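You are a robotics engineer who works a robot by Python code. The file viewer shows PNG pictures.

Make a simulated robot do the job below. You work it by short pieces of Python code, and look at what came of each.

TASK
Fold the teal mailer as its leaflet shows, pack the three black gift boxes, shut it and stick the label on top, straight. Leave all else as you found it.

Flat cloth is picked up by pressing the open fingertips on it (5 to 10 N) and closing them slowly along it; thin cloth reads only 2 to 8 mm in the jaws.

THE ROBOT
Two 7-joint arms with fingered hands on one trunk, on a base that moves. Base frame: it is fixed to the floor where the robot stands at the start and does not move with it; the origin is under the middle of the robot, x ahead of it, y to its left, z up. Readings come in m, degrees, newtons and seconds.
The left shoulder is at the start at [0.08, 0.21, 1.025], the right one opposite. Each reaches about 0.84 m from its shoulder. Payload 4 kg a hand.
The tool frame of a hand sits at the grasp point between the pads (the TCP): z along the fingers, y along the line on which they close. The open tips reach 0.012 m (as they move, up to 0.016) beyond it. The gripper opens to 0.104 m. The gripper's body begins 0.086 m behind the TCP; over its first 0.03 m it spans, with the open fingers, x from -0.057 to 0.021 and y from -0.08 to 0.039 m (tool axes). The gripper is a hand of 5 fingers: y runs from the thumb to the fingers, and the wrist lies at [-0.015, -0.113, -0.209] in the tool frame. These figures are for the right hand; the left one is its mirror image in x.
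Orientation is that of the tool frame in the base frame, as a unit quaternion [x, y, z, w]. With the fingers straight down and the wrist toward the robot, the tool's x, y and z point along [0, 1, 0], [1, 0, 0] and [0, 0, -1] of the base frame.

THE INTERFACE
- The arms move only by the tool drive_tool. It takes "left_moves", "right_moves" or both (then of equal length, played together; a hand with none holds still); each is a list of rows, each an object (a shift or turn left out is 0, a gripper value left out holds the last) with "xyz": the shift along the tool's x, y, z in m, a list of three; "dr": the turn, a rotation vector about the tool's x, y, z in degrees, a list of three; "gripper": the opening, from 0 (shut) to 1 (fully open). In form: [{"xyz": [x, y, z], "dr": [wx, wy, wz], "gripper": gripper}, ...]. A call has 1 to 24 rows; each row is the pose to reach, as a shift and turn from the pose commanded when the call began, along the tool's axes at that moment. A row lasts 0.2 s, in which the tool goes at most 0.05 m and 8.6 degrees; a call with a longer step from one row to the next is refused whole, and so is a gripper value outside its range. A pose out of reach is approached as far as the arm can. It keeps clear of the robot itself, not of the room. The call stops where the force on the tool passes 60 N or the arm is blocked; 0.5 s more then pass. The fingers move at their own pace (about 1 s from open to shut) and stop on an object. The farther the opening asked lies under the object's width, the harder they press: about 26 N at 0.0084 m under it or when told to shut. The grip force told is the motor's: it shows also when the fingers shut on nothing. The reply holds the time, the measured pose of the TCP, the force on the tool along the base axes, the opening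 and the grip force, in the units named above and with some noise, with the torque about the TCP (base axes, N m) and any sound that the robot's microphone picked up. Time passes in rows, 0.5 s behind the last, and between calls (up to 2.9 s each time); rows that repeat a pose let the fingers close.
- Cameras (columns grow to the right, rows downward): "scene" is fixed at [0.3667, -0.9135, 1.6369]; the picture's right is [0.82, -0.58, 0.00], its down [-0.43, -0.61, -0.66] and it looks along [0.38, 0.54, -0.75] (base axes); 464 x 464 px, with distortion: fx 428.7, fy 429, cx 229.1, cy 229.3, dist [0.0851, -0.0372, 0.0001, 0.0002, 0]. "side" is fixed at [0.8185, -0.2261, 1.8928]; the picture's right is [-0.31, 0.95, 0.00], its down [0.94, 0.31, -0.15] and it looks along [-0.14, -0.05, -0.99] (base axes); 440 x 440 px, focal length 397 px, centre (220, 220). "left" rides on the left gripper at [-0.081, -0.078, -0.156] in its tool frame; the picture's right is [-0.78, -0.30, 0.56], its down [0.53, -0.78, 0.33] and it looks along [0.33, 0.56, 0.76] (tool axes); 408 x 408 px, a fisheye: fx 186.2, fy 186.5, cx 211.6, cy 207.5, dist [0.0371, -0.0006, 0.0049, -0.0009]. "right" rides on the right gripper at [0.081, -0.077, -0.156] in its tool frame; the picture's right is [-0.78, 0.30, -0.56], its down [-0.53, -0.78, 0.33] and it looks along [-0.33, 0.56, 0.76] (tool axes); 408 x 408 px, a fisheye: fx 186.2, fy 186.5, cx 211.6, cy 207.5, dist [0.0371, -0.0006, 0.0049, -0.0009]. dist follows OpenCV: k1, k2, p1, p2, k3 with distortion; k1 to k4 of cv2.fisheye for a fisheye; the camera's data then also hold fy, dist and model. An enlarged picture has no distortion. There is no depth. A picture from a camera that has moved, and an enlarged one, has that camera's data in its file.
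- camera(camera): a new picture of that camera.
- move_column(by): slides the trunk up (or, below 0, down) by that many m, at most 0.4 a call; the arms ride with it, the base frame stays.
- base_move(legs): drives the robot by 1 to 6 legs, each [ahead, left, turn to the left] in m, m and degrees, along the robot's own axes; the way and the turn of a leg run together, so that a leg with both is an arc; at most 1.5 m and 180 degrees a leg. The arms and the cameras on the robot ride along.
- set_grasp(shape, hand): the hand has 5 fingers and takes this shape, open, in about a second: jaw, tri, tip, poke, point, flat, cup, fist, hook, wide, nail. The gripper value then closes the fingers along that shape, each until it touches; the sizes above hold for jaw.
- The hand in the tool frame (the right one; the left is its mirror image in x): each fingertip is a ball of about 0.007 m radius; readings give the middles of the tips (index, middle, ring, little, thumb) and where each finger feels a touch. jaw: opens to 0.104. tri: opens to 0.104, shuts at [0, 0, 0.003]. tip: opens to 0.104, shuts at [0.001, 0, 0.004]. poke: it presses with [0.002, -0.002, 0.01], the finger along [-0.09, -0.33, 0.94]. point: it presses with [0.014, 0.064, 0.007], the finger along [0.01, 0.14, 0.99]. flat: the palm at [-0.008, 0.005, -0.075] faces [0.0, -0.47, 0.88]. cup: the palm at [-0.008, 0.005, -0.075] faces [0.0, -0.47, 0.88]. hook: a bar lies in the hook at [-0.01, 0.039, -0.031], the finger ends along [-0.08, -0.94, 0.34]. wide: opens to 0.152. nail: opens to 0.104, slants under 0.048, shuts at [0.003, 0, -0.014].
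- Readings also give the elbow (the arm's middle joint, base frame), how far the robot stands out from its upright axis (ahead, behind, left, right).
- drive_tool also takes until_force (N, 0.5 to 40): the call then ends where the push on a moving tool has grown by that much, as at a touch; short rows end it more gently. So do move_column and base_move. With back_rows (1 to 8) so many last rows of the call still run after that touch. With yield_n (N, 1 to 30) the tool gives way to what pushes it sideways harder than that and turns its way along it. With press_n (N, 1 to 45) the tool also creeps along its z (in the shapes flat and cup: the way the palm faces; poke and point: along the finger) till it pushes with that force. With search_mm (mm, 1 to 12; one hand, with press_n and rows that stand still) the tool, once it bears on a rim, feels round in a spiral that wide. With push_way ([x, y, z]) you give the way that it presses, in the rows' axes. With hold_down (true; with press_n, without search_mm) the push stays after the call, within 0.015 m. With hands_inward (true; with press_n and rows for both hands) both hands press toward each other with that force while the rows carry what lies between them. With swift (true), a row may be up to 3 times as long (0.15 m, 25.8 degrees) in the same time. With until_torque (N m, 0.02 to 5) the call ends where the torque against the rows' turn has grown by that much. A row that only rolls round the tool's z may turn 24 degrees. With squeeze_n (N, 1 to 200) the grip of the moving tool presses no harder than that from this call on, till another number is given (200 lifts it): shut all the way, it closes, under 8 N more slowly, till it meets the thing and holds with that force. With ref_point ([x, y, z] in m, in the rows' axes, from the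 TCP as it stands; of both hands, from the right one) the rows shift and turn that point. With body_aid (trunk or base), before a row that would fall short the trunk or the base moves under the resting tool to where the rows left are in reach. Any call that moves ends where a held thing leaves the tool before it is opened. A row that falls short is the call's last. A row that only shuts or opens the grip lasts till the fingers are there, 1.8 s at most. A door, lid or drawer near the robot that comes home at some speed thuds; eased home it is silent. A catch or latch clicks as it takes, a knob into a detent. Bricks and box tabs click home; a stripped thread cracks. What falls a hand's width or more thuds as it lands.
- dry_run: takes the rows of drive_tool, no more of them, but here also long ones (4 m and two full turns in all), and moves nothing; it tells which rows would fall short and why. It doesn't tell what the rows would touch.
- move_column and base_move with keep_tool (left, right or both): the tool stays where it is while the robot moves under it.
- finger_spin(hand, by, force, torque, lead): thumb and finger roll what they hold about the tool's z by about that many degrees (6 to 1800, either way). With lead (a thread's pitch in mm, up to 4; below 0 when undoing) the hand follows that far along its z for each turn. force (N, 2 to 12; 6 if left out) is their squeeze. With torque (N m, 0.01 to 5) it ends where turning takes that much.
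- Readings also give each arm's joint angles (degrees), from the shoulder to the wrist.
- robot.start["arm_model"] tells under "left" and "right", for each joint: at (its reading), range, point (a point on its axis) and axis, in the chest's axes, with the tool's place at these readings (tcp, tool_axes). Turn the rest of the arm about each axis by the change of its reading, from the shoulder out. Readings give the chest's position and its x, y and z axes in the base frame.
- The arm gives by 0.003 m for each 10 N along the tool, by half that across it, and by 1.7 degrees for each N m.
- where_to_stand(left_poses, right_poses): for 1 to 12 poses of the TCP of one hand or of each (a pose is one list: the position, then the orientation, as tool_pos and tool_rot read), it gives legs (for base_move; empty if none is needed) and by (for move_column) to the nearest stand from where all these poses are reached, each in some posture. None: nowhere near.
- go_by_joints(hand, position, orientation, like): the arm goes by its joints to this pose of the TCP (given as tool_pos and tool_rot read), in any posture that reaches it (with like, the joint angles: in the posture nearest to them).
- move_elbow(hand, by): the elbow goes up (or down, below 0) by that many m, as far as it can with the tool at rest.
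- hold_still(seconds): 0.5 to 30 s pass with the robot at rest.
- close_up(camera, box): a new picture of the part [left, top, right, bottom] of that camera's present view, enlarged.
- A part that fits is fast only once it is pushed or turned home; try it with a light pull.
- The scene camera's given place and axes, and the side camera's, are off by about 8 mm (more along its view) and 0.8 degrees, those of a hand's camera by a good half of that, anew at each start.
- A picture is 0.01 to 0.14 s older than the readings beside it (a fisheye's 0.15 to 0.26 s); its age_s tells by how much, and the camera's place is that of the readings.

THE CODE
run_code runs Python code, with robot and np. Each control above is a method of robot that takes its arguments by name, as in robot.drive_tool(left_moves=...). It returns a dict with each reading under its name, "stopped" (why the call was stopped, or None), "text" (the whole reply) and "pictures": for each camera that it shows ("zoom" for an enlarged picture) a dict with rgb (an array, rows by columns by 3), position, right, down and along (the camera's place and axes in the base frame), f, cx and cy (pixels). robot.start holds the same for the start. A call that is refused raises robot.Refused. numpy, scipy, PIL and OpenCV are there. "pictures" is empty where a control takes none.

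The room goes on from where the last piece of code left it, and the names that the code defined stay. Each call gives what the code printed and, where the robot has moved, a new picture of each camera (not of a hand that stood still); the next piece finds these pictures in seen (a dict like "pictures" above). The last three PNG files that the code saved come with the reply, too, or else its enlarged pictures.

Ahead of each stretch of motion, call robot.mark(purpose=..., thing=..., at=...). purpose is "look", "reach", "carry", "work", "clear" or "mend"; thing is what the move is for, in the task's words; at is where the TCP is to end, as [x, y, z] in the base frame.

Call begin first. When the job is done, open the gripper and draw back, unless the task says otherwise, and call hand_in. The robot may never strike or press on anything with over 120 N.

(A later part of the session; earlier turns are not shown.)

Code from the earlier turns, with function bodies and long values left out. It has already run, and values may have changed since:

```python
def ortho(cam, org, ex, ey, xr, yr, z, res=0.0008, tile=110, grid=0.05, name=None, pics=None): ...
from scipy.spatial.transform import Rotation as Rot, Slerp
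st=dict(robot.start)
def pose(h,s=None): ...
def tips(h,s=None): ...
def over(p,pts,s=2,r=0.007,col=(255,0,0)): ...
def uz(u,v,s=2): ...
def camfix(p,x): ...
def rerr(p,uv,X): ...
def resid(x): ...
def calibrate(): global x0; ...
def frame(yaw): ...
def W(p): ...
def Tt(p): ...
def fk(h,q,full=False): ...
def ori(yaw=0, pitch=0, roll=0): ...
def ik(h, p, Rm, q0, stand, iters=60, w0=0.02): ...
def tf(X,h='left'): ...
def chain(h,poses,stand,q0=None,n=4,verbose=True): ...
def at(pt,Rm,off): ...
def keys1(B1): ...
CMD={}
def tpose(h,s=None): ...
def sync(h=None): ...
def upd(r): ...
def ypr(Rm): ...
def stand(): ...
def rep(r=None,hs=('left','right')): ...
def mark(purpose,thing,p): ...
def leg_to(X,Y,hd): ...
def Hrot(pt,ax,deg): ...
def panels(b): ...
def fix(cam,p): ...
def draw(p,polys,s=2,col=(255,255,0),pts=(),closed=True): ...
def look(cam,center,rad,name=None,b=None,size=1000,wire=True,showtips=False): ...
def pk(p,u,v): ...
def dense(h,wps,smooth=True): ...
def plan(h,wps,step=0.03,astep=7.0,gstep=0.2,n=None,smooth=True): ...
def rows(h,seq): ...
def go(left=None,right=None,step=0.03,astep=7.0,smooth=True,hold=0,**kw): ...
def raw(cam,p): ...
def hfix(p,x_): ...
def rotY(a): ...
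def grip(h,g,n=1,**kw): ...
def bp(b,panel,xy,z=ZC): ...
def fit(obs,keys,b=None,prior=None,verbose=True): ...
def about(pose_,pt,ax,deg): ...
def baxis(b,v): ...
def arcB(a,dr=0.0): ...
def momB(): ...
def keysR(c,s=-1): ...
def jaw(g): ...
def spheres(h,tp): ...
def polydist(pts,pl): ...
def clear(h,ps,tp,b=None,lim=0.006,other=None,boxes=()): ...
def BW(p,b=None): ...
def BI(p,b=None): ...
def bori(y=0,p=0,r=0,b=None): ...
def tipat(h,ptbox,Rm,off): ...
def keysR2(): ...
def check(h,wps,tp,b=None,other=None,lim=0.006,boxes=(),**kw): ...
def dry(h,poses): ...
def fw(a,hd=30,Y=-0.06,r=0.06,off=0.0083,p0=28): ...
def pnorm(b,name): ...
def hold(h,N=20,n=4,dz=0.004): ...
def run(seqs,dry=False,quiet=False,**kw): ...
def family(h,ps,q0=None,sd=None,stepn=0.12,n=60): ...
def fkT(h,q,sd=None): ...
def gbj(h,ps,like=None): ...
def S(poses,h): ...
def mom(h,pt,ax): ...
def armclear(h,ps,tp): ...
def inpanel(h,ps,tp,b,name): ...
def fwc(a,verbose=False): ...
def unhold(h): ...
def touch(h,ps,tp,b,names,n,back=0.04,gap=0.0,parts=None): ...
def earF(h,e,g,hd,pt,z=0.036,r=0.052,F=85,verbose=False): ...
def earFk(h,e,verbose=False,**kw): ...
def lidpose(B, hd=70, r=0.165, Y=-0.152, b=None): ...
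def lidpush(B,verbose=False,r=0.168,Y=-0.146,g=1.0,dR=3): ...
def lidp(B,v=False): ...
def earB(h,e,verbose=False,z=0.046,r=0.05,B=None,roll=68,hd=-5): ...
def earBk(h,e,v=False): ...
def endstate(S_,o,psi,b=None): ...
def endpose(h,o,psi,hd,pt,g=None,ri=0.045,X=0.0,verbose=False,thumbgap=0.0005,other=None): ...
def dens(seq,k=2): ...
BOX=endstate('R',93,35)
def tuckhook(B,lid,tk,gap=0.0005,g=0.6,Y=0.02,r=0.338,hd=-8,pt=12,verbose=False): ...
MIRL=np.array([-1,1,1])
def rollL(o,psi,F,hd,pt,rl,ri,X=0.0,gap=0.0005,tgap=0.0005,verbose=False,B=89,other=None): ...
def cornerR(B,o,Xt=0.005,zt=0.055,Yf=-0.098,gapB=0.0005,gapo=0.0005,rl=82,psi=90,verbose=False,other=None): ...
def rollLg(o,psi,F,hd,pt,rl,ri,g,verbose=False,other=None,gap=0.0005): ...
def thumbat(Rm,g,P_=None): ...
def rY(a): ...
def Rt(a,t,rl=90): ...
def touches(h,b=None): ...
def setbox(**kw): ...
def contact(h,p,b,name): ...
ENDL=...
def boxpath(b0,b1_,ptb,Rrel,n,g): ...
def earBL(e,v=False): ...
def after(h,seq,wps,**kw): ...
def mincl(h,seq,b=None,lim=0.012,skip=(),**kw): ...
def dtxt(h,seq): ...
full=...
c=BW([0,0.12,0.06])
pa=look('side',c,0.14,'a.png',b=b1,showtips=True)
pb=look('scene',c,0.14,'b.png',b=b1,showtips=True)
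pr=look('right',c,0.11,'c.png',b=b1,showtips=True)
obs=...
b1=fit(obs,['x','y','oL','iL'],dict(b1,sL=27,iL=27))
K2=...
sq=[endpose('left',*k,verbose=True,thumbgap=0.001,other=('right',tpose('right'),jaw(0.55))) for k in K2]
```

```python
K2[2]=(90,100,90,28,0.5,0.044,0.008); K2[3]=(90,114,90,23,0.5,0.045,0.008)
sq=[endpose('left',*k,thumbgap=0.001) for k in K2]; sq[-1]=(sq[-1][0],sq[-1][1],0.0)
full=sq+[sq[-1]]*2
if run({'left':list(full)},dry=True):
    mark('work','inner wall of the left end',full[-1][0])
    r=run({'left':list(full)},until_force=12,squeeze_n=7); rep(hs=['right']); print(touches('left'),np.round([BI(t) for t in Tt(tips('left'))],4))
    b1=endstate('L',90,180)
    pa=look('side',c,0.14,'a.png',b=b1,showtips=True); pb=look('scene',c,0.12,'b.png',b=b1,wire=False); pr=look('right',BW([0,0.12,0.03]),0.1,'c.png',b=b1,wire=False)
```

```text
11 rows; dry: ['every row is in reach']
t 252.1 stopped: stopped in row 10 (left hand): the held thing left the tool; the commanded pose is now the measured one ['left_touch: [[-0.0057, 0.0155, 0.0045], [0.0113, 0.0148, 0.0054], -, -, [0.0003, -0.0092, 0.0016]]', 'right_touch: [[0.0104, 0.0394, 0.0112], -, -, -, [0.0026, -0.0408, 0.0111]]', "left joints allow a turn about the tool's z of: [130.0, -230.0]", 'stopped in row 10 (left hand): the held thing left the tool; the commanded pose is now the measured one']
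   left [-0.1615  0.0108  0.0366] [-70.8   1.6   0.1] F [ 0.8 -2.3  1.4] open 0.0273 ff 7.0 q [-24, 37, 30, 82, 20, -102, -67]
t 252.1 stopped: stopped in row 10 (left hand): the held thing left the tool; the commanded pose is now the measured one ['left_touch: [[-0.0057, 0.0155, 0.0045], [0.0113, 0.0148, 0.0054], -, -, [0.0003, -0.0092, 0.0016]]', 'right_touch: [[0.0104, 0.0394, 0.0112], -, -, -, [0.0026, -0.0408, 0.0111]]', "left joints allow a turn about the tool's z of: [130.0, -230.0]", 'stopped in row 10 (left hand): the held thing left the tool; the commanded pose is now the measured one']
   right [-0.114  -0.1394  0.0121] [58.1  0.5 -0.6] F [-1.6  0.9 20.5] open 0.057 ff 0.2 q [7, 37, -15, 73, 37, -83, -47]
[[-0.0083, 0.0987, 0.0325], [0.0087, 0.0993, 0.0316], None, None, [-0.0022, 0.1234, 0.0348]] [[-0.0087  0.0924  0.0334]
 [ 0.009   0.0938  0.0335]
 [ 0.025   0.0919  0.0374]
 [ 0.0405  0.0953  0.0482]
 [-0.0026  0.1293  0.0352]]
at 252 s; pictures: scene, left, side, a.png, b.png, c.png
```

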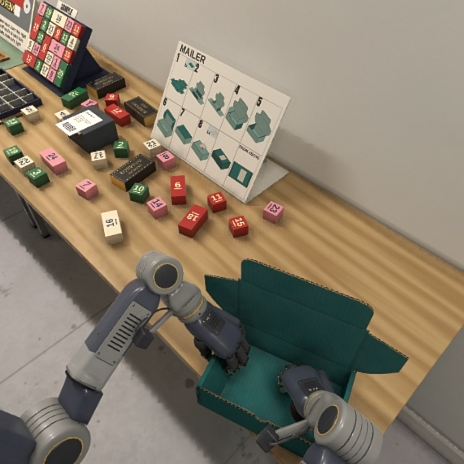

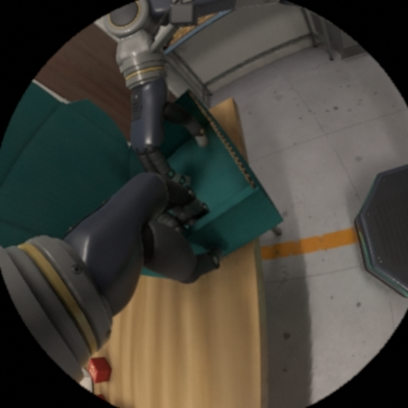

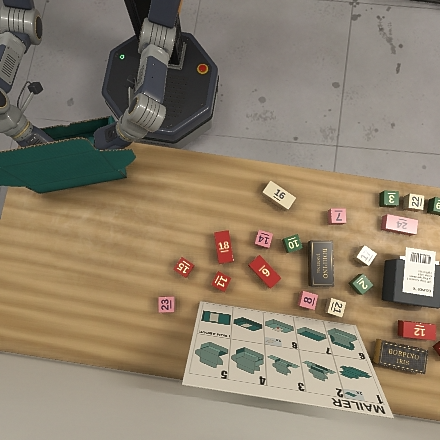

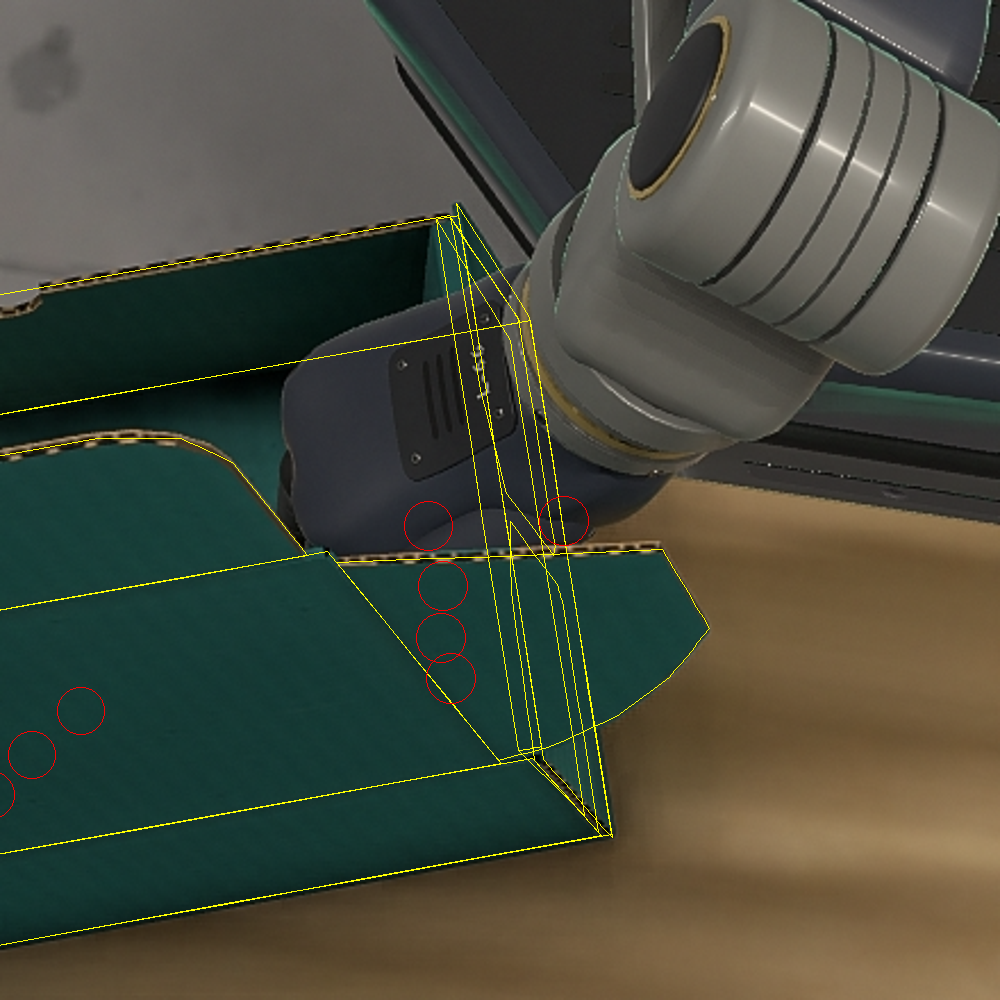

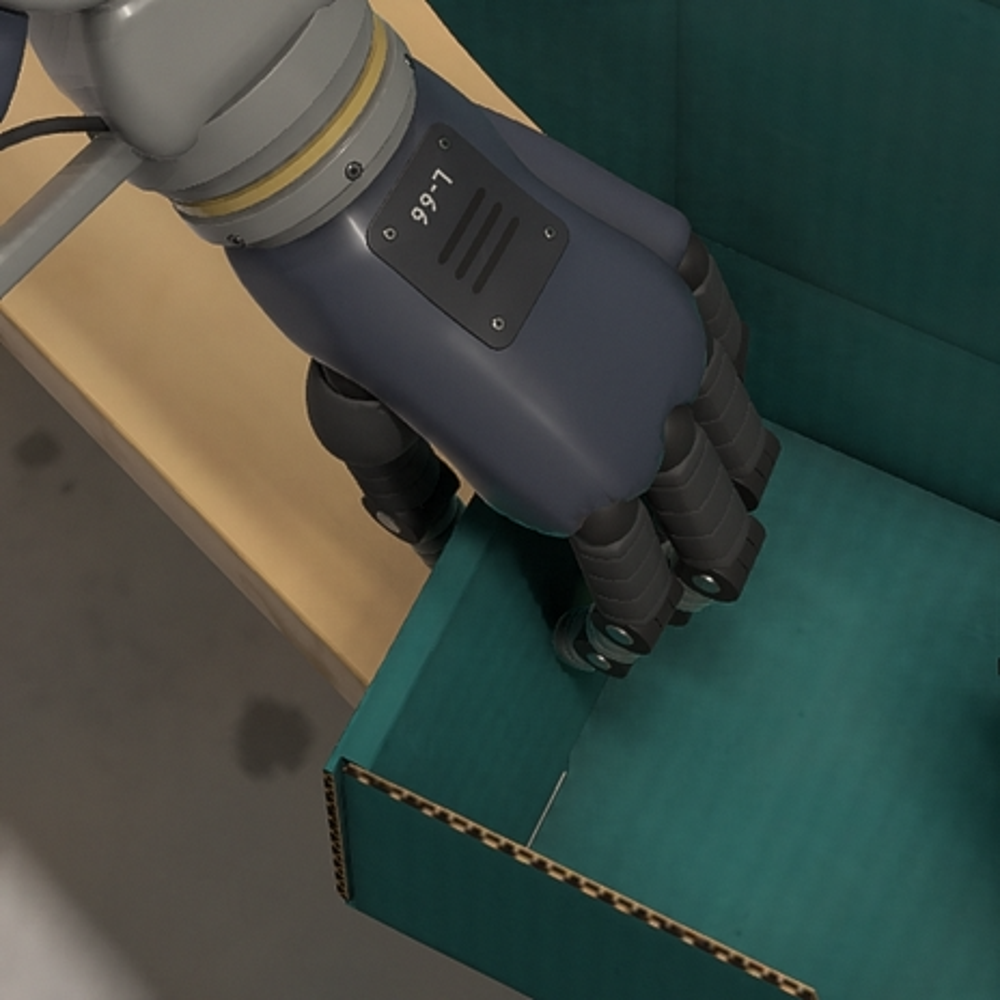

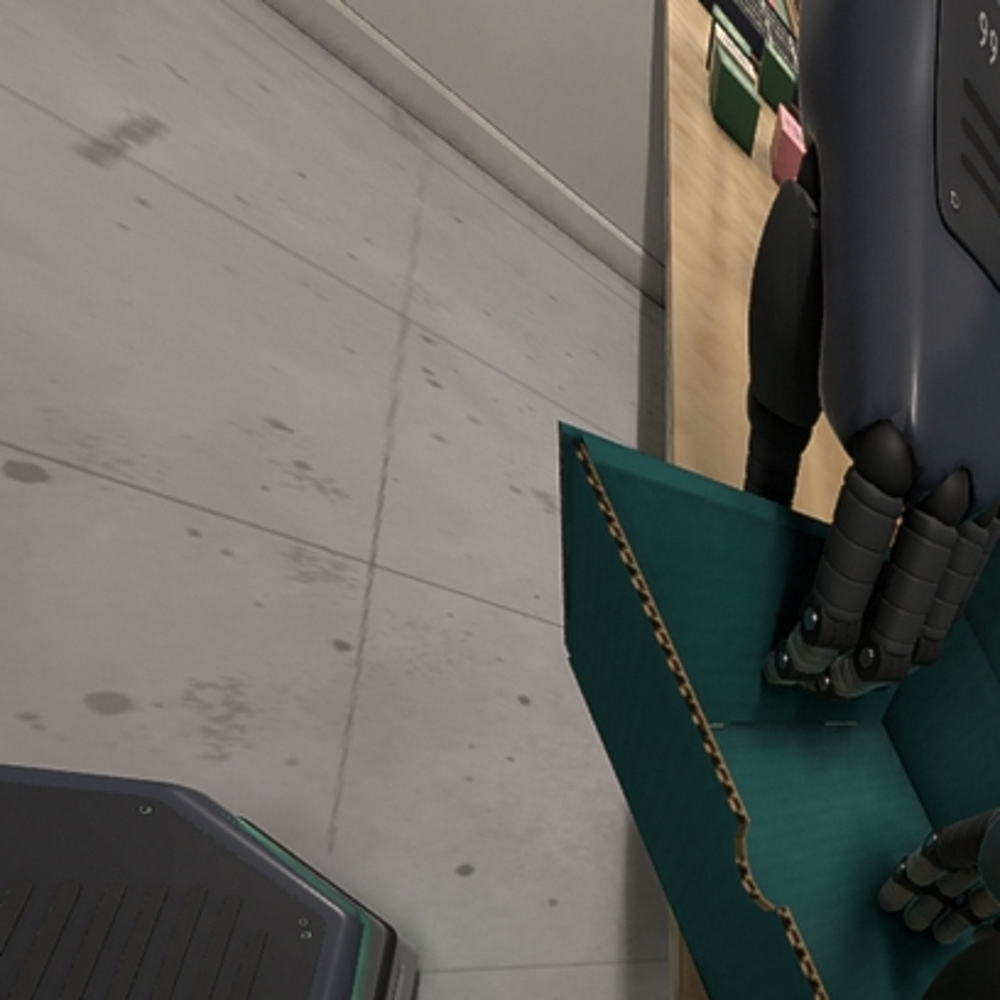

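```python
p,Rm=sq[-1][:2]
mark('work','inner wall of the left end',p)
r=run({'left':[(p,Rm,0.0)]*5},squeeze_n=14); rep(hs=['right']); print(touches('left'),np.round([BI(t) for t in Tt(tips('left'))],4))
pb=look('scene',BW([-0.03,0.12,0.04]),0.08,'b.png',b=b1,wire=False); pr=look('right',BW([0,0.12,0.03]),0.1,'c.png',b=b1,wire=False)
```

```text
t 253.2 stopped: None ['left_touch: [[-0.0064, 0.0154, 0.0059], [0.0107, 0.0164, 0.0059], [0.0264, 0.0146, 0.0014], -, [-0.0006, -0.0067, 0.0013]]', 'right_touch: [[0.0098, 0.0393, 0.0121], -, -, -, [0.0041, -0.0397, 0.0109]]', "left joints allow a turn about the tool's z of: [130.0, -230.0]"]
   left [-0.1629  0.0141  0.0384] [-70.9   0.3  -0.1] F [ 4.2 -6.5 -0.2] open 0.0229 ff 14.2 q [-24, 37, 29, 82, 19, -103, -67]
t 253.2 stopped: None ['left_touch: [[-0.0064, 0.0154, 0.0059], [0.0107, 0.0164, 0.0059], [0.0264, 0.0146, 0.0014], -, [-0.0006, -0.0067, 0.0013]]', 'right_touch: [[0.0098, 0.0393, 0.0121], -, -, -, [0.0041, -0.0397, 0.0109]]', "left joints allow a turn about the tool's z of: [130.0, -230.0]"]
   right [-0.114  -0.1397  0.0121] [58.1  0.5 -0.2] F [-1.5  1.7 21.9] open 0.0571 ff 0.5 q [7, 37, -16, 73, 37, -83, -47]
[[-0.0093, 0.1025, 0.0326], [0.0078, 0.1014, 0.0326], [0.0235, 0.1031, 0.037], None, [-0.0034, 0.1245, 0.0371]] [[-0.009   0.0961  0.0347]
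 [ 0.0087  0.0975  0.0348]
 [ 0.0244  0.0979  0.0386]
 [ 0.0402  0.1005  0.0499]
 [-0.0023  0.1301  0.0376]]
at 253 s; pictures: scene, left, side, b.png, c.png
```

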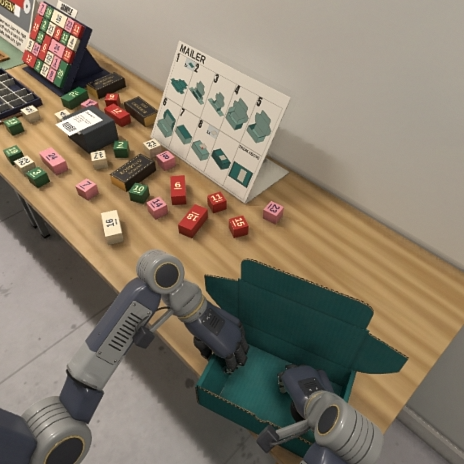

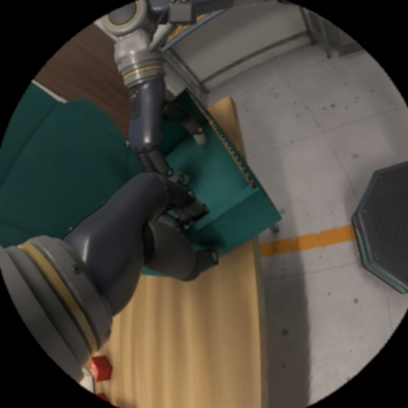

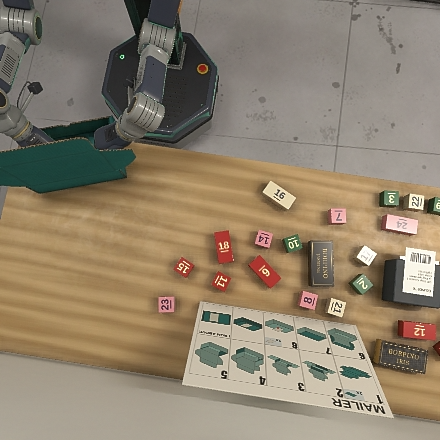

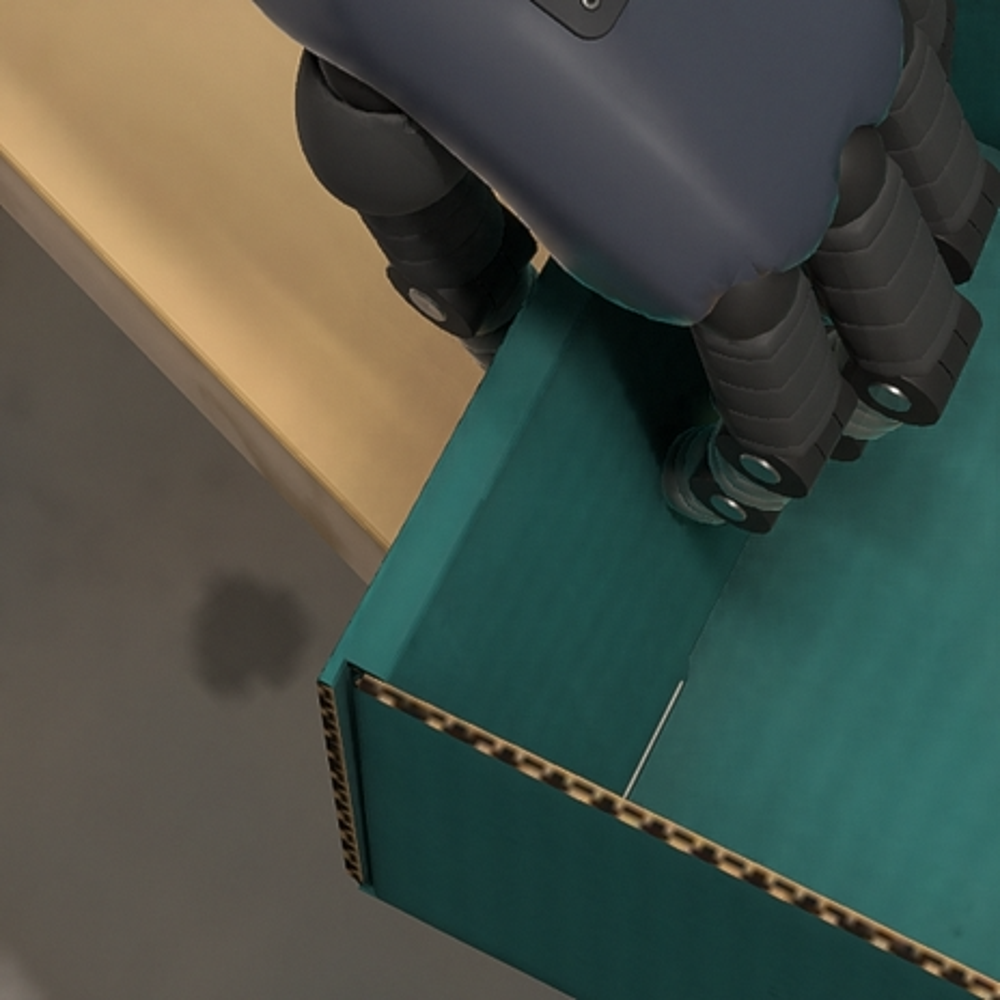

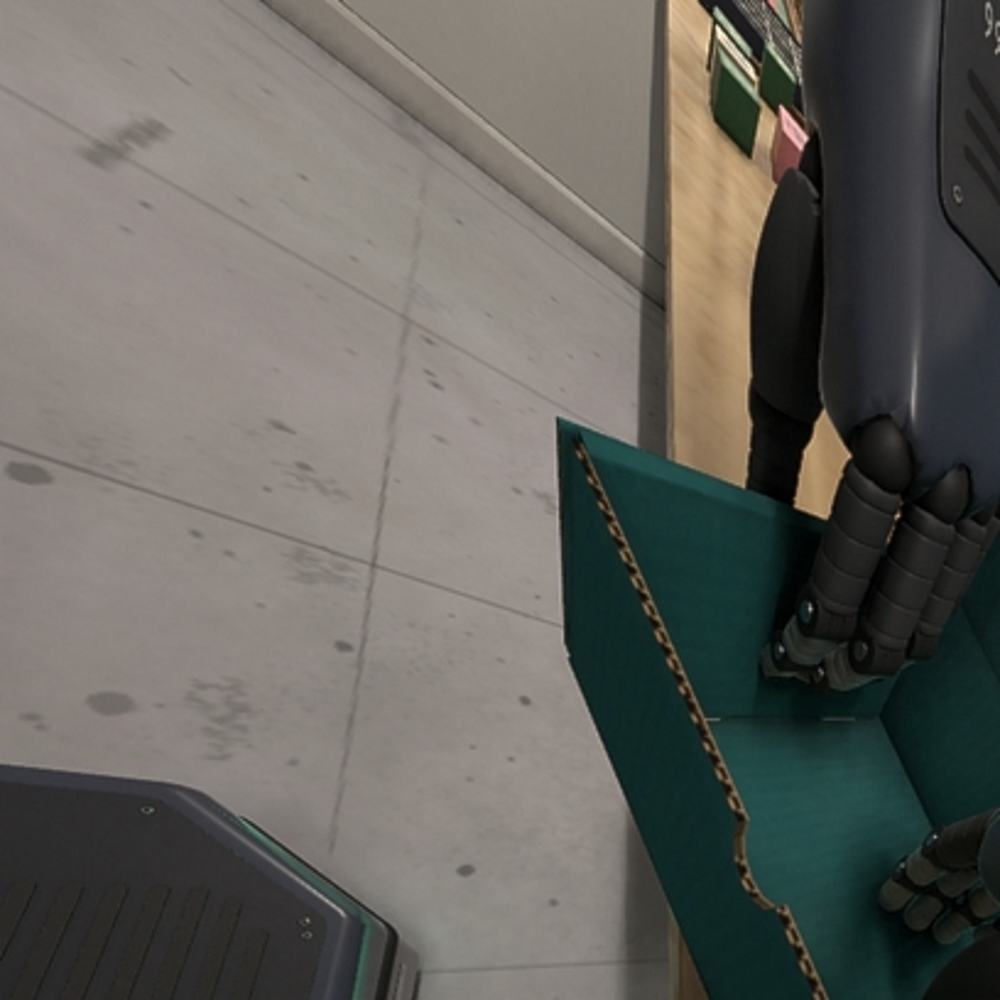

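```python
c=BW([0,0.11,0.04])
pa=look('side',c,0.11,'a.png')
pb=look('scene',c,0.11,'b.png')
from PIL import Image
pr=robot.camera(camera='right')['pictures']['right']; pl=robot.camera(camera='left')['pictures']['left']
Image.fromarray(np.hstack([pl['rgb'],pr['rgb']])).resize((1632,816),Image.LANCZOS).save('c.png')
print(touches('left'))
```

```text
[[-0.0093, 0.1025, 0.0326], [0.0078, 0.1014, 0.0326], [0.0235, 0.1031, 0.037], None, [-0.0034, 0.1245, 0.0371]]
at 253 s; pictures: a.png, b.png, c.png
```

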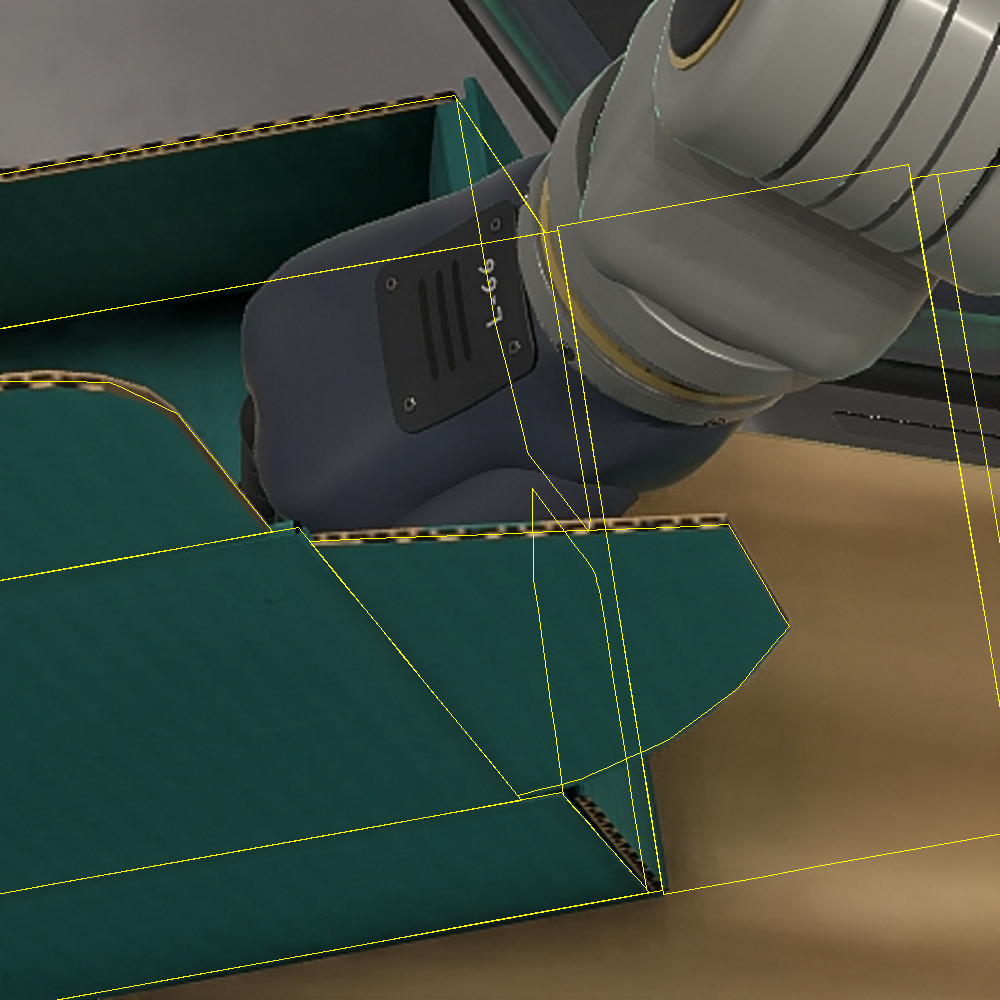

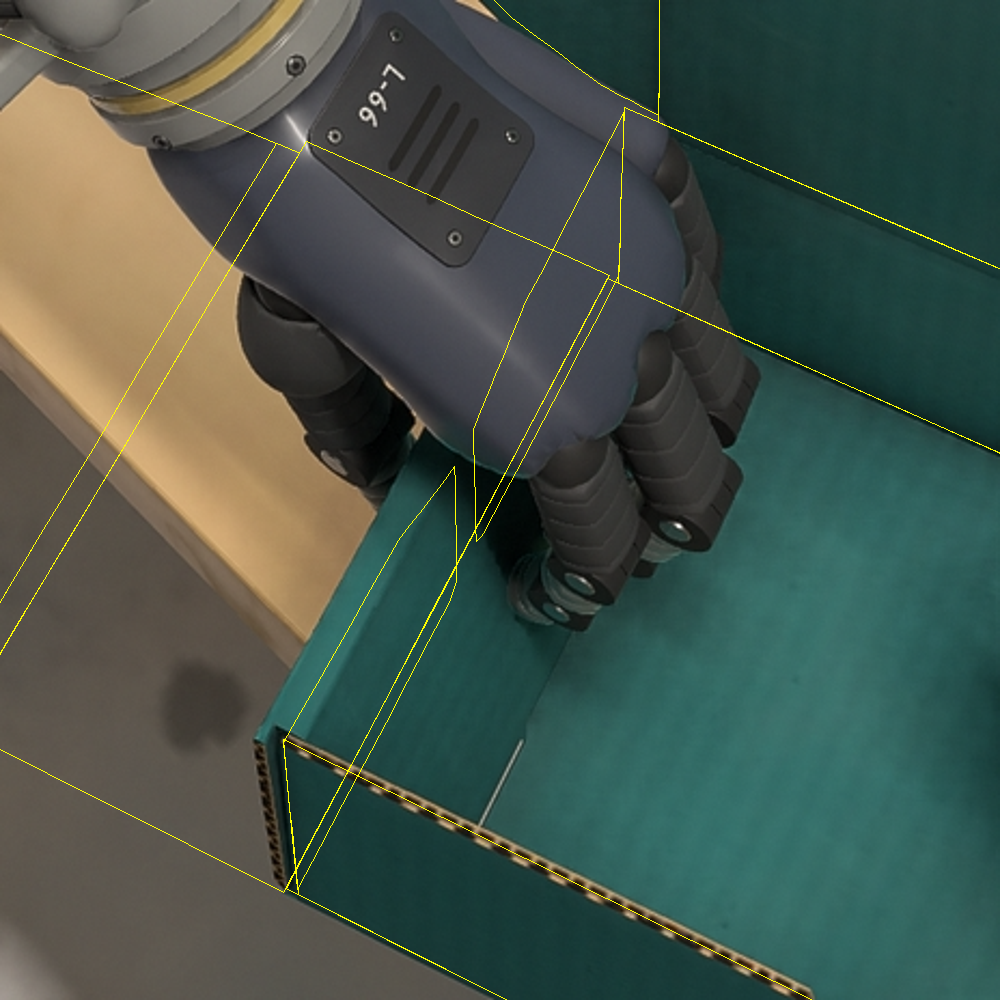

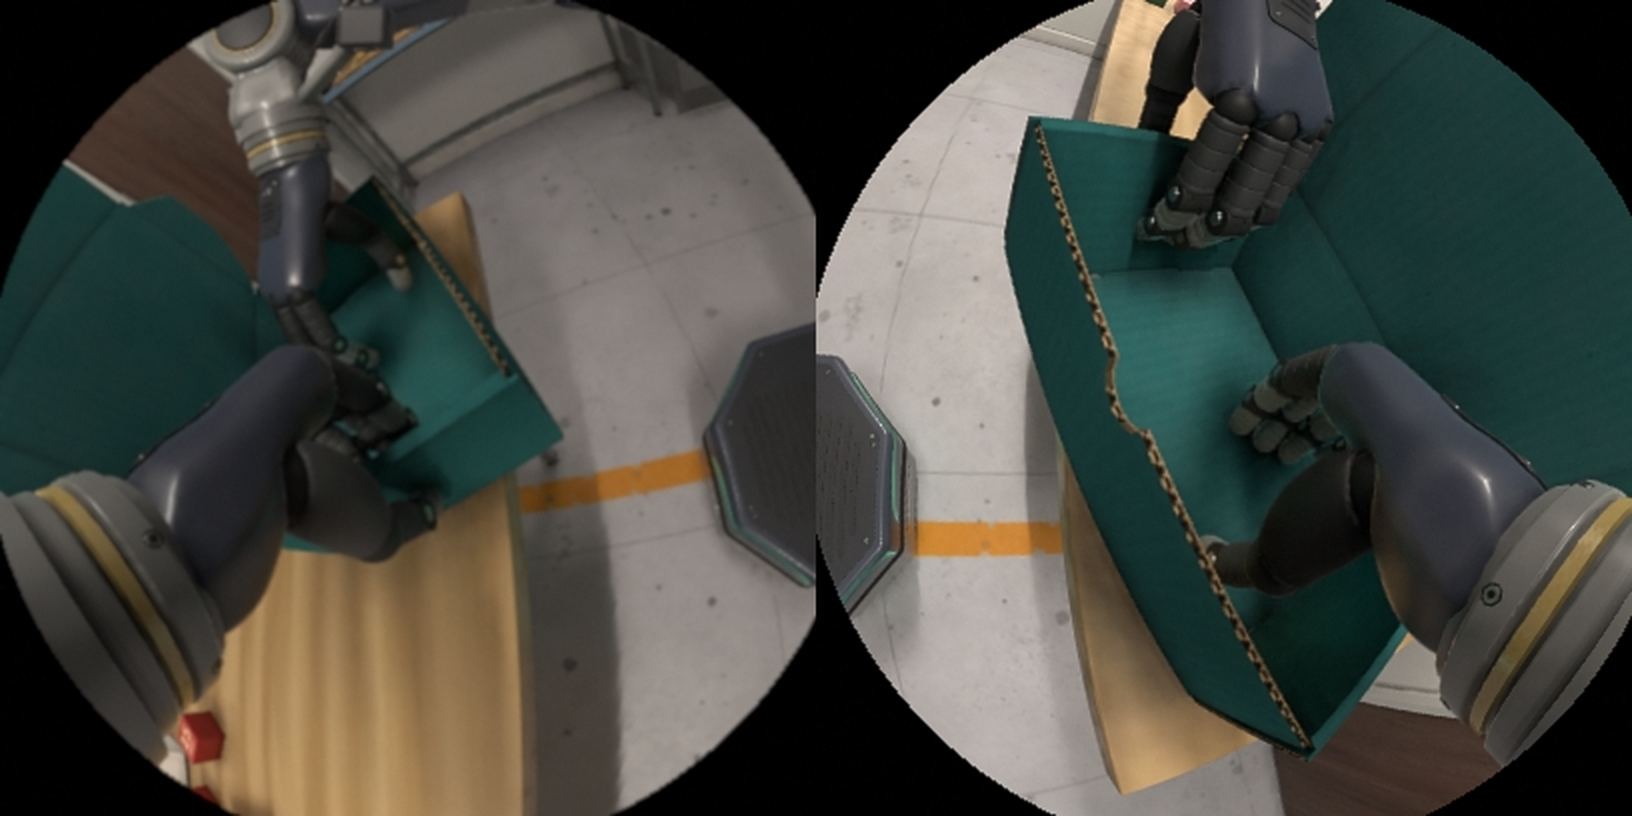

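```python
pa=look('scene',BW([-0.05,0.11,0.035]),0.055,'a.png',wire=False)
pb=look('right',BW([0,0.11,0.035]),0.10,'b.png',wire=False)
pc=look('left',BW([-0.06,0.115,0.06]),0.05,'c.png',wire=False)
```

```text
at 253 s; pictures: a.png, b.png, c.png
```

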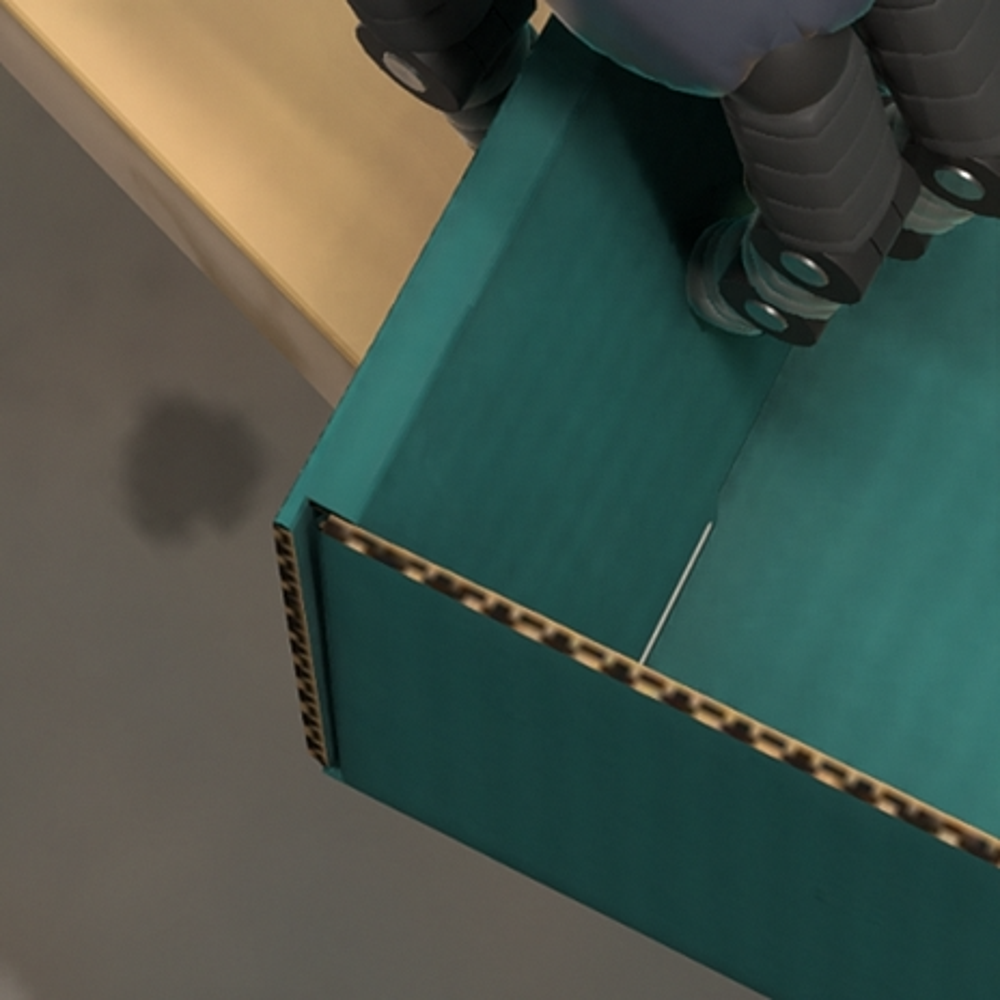

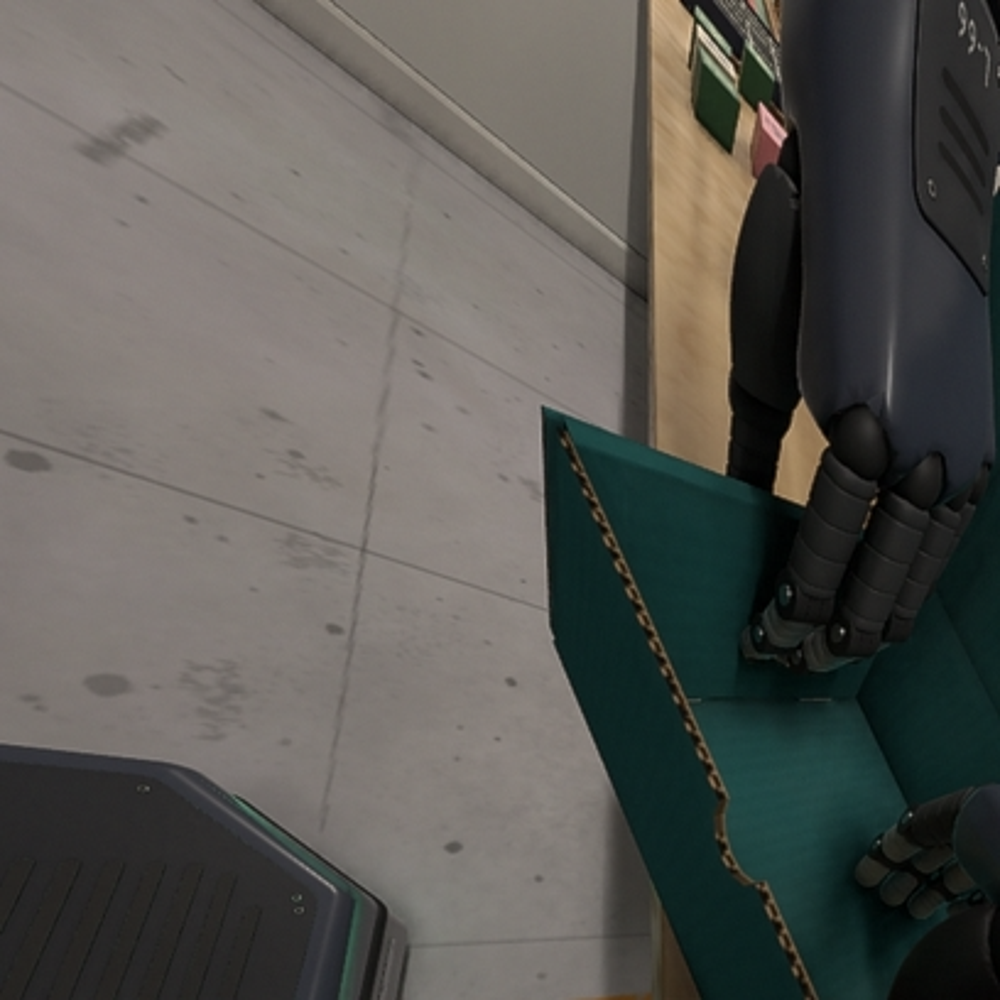

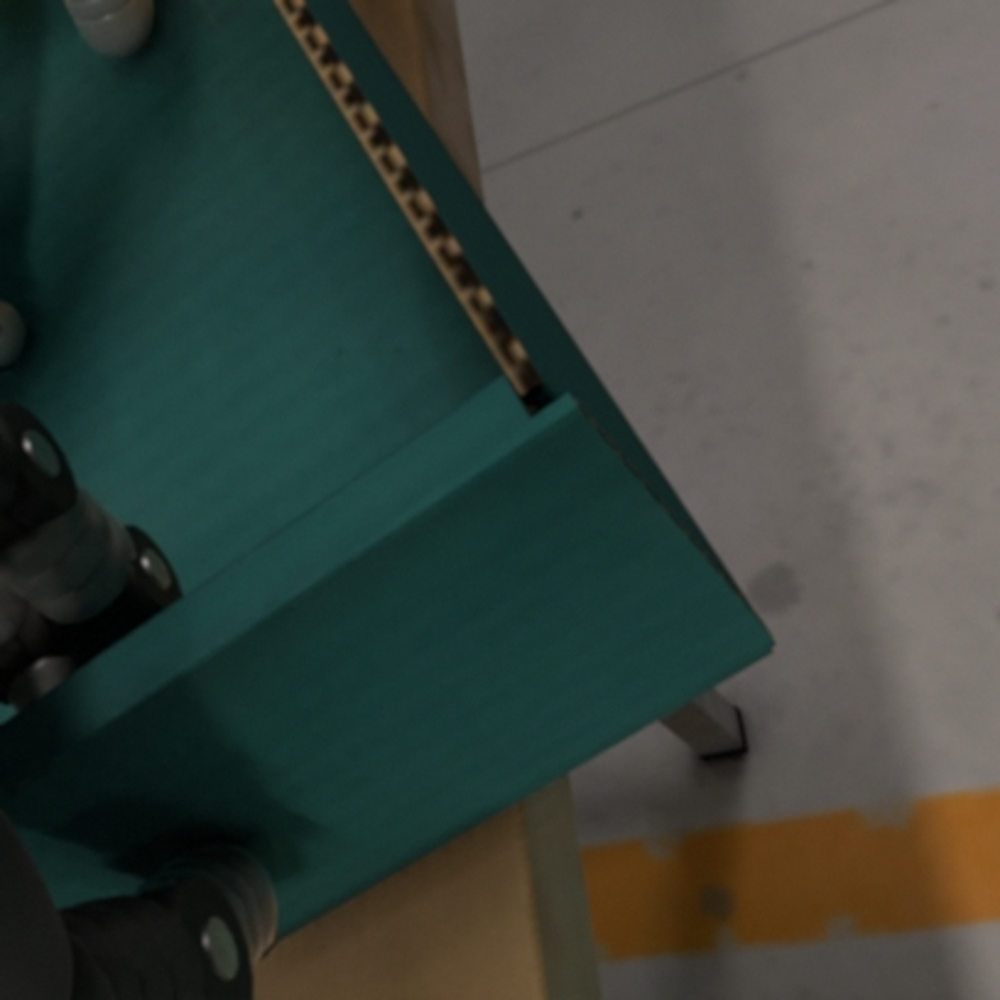

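```python
sync('left'); ps0=CMD['left']; exb=np.array([np.cos(np.radians(BOX['yaw'])),np.sin(np.radians(BOX['yaw'])),0]); eyb=np.cross([0,0,1],exb)
pt=BW([-0.003,0.1245,0.037])
seq=[]
for th in (1.5,3,4.5,6,7.5,9,9,9):
    p_,R_=about(ps0,pt,exb,-th); seq.append((p_+np.array([0,0,0.001*th/9]),R_,0.0))
mark('work','left inner wall of the mailer',seq[-1][0])
r=run({'left':seq},squeeze_n=26)
print(touches('left'), r.get('heard'))
print(np.round(BI(Tt(tips('left'))),4))
pa=look('scene',BW([-0.03,0.11,0.035]),0.075,'a.png',wire=False)
pb=look('right',BW([0,0.11,0.035]),0.08,'b.png',wire=False)
```

```text
!! off left [-0.0017  0.0029 -0.0031] 0.8
t 254.9 stopped: None ['left_touch: [[-0.005, 0.0062, 0.0033], [0.0109, 0.0074, 0.0024], [0.028, 0.0077, -0.0018], [0.0429, 0.0085, -0.0127], [-0.0009, -0.0016, 0.0011]]', 'right_touch: [[0.0102, 0.0381, 0.0123], -, -, -, [0.003, -0.0415, 0.0114]]', "left joints allow a turn about the tool's z of: [140.0, -240.0]"]
   left [-0.1647  0.0172  0.0373] [-70.6   8.6   0.1] F [-0.6  3.8 -0.9] open 0.0111 ff 26.5 q [-23, 34, 33, 84, 27, -101, -70]
[[-0.0084, 0.1148, 0.0349], [0.0075, 0.1137, 0.0361], [0.0246, 0.1141, 0.0403], [0.0394, 0.1149, 0.0512], [-0.0043, 0.1228, 0.036]] None
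[[-0.0088  0.1099  0.036 ]
 [ 0.0077  0.1089  0.0355]
 [ 0.0249  0.1084  0.0407]
 [ 0.0392  0.1098  0.0517]
 [-0.0039  0.1285  0.0355]]
at 255 s; pictures: scene, left, side, a.png, b.png
```

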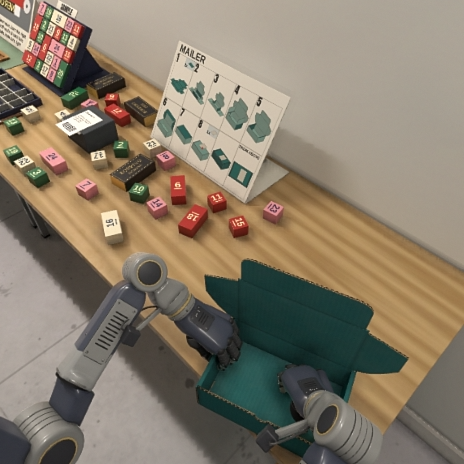

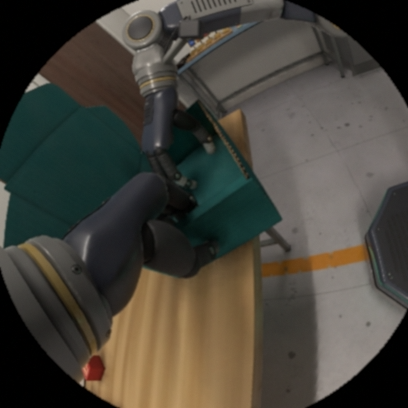

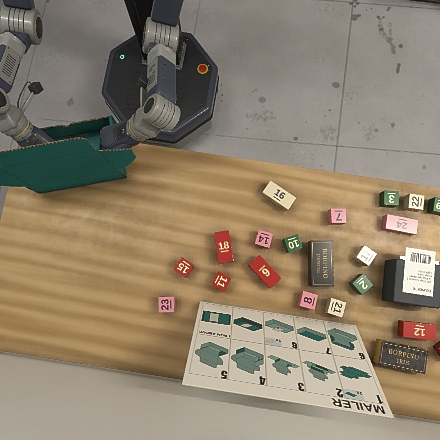

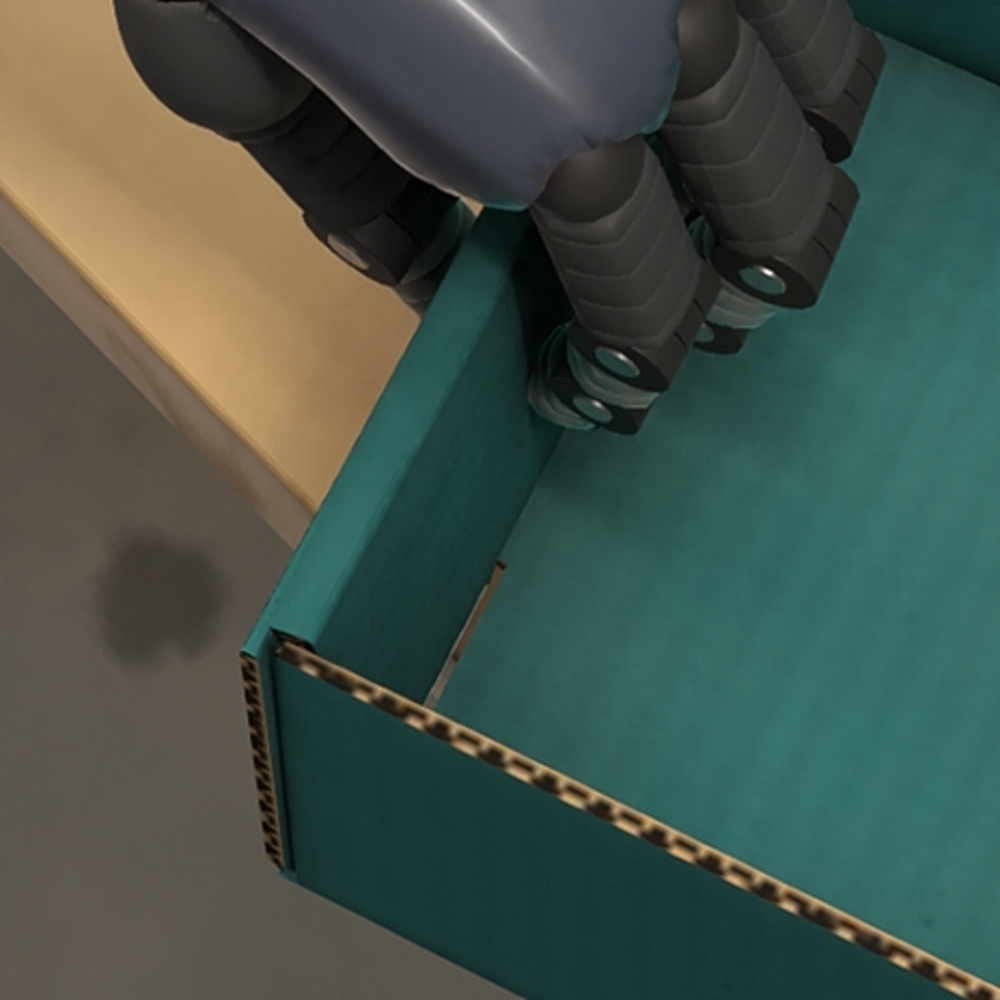

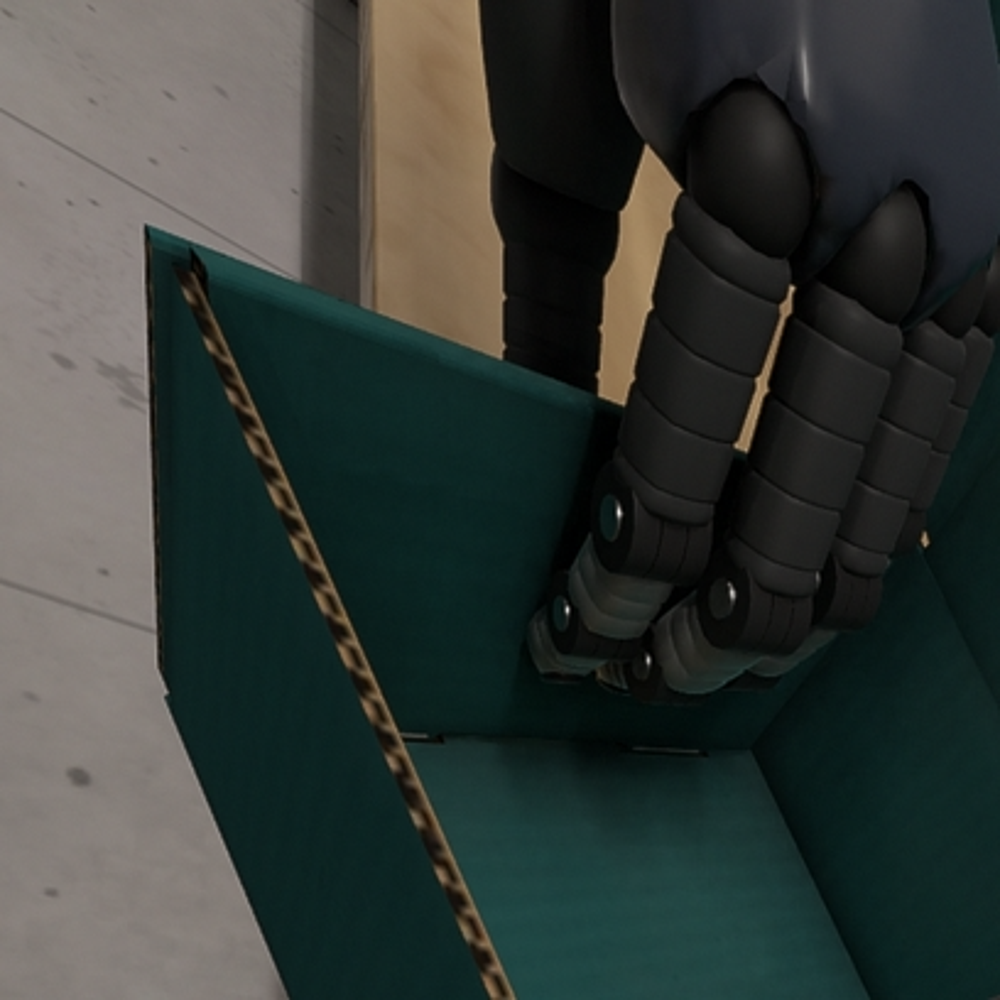

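```python
sync('left'); ps0=CMD['left']
pt=BW([-0.004,0.126,0.036])
seq=[]
for t in np.r_[np.linspace(1/6,1,6),1,1]:
    p_,R_=about(ps0,pt,exb,11*t); seq.append((p_+np.array([0,0,-0.008*t]),R_,0.0))
mark('work','left inner wall of the mailer',seq[-1][0])
r=run({'left':seq})
print(touches('left'), r.get('heard'))
print(np.round(BI(Tt(tips('left'))),4))
pa=look('scene',BW([-0.03,0.11,0.035]),0.075,'a.png',wire=False)
pb=look('right',BW([0,0.11,0.035]),0.08,'b.png',wire=False)
```

```text
!! off left [-0.0001 -0.0016  0.0084] 0.7
t 256.6 stopped: None ['left_touch: [[-0.0051, 0.007, 0.0029], [0.0108, 0.0072, 0.0024], [0.0286, 0.0058, -0.0008], -, [0.0005, -0.003, 0.0009]]', 'right_touch: [[0.0096, 0.0392, 0.012], -, -, -, [0.0025, -0.0408, 0.0115]]', "left joints allow a turn about the tool's z of: [130.0, -230.0]"]
   left [-0.1647  0.0155  0.0368] [-70.8  -1.7   0.1] F [-4.6  3.2 12.1] open 0.011 ff 26.7 q [-23, 38, 28, 81, 17, -103, -66]
[[-0.0091, 0.1129, 0.0337], [0.0068, 0.1126, 0.0342], [0.0246, 0.1139, 0.0375], None, [-0.0035, 0.1228, 0.036]] None
[[-0.0094  0.1087  0.0335]
 [ 0.0071  0.1089  0.0342]
 [ 0.0241  0.1074  0.0378]
 [ 0.0385  0.1074  0.049 ]
 [-0.0041  0.1275  0.0356]]
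at 257 s; pictures: scene, left, side, a.png, b.png
```

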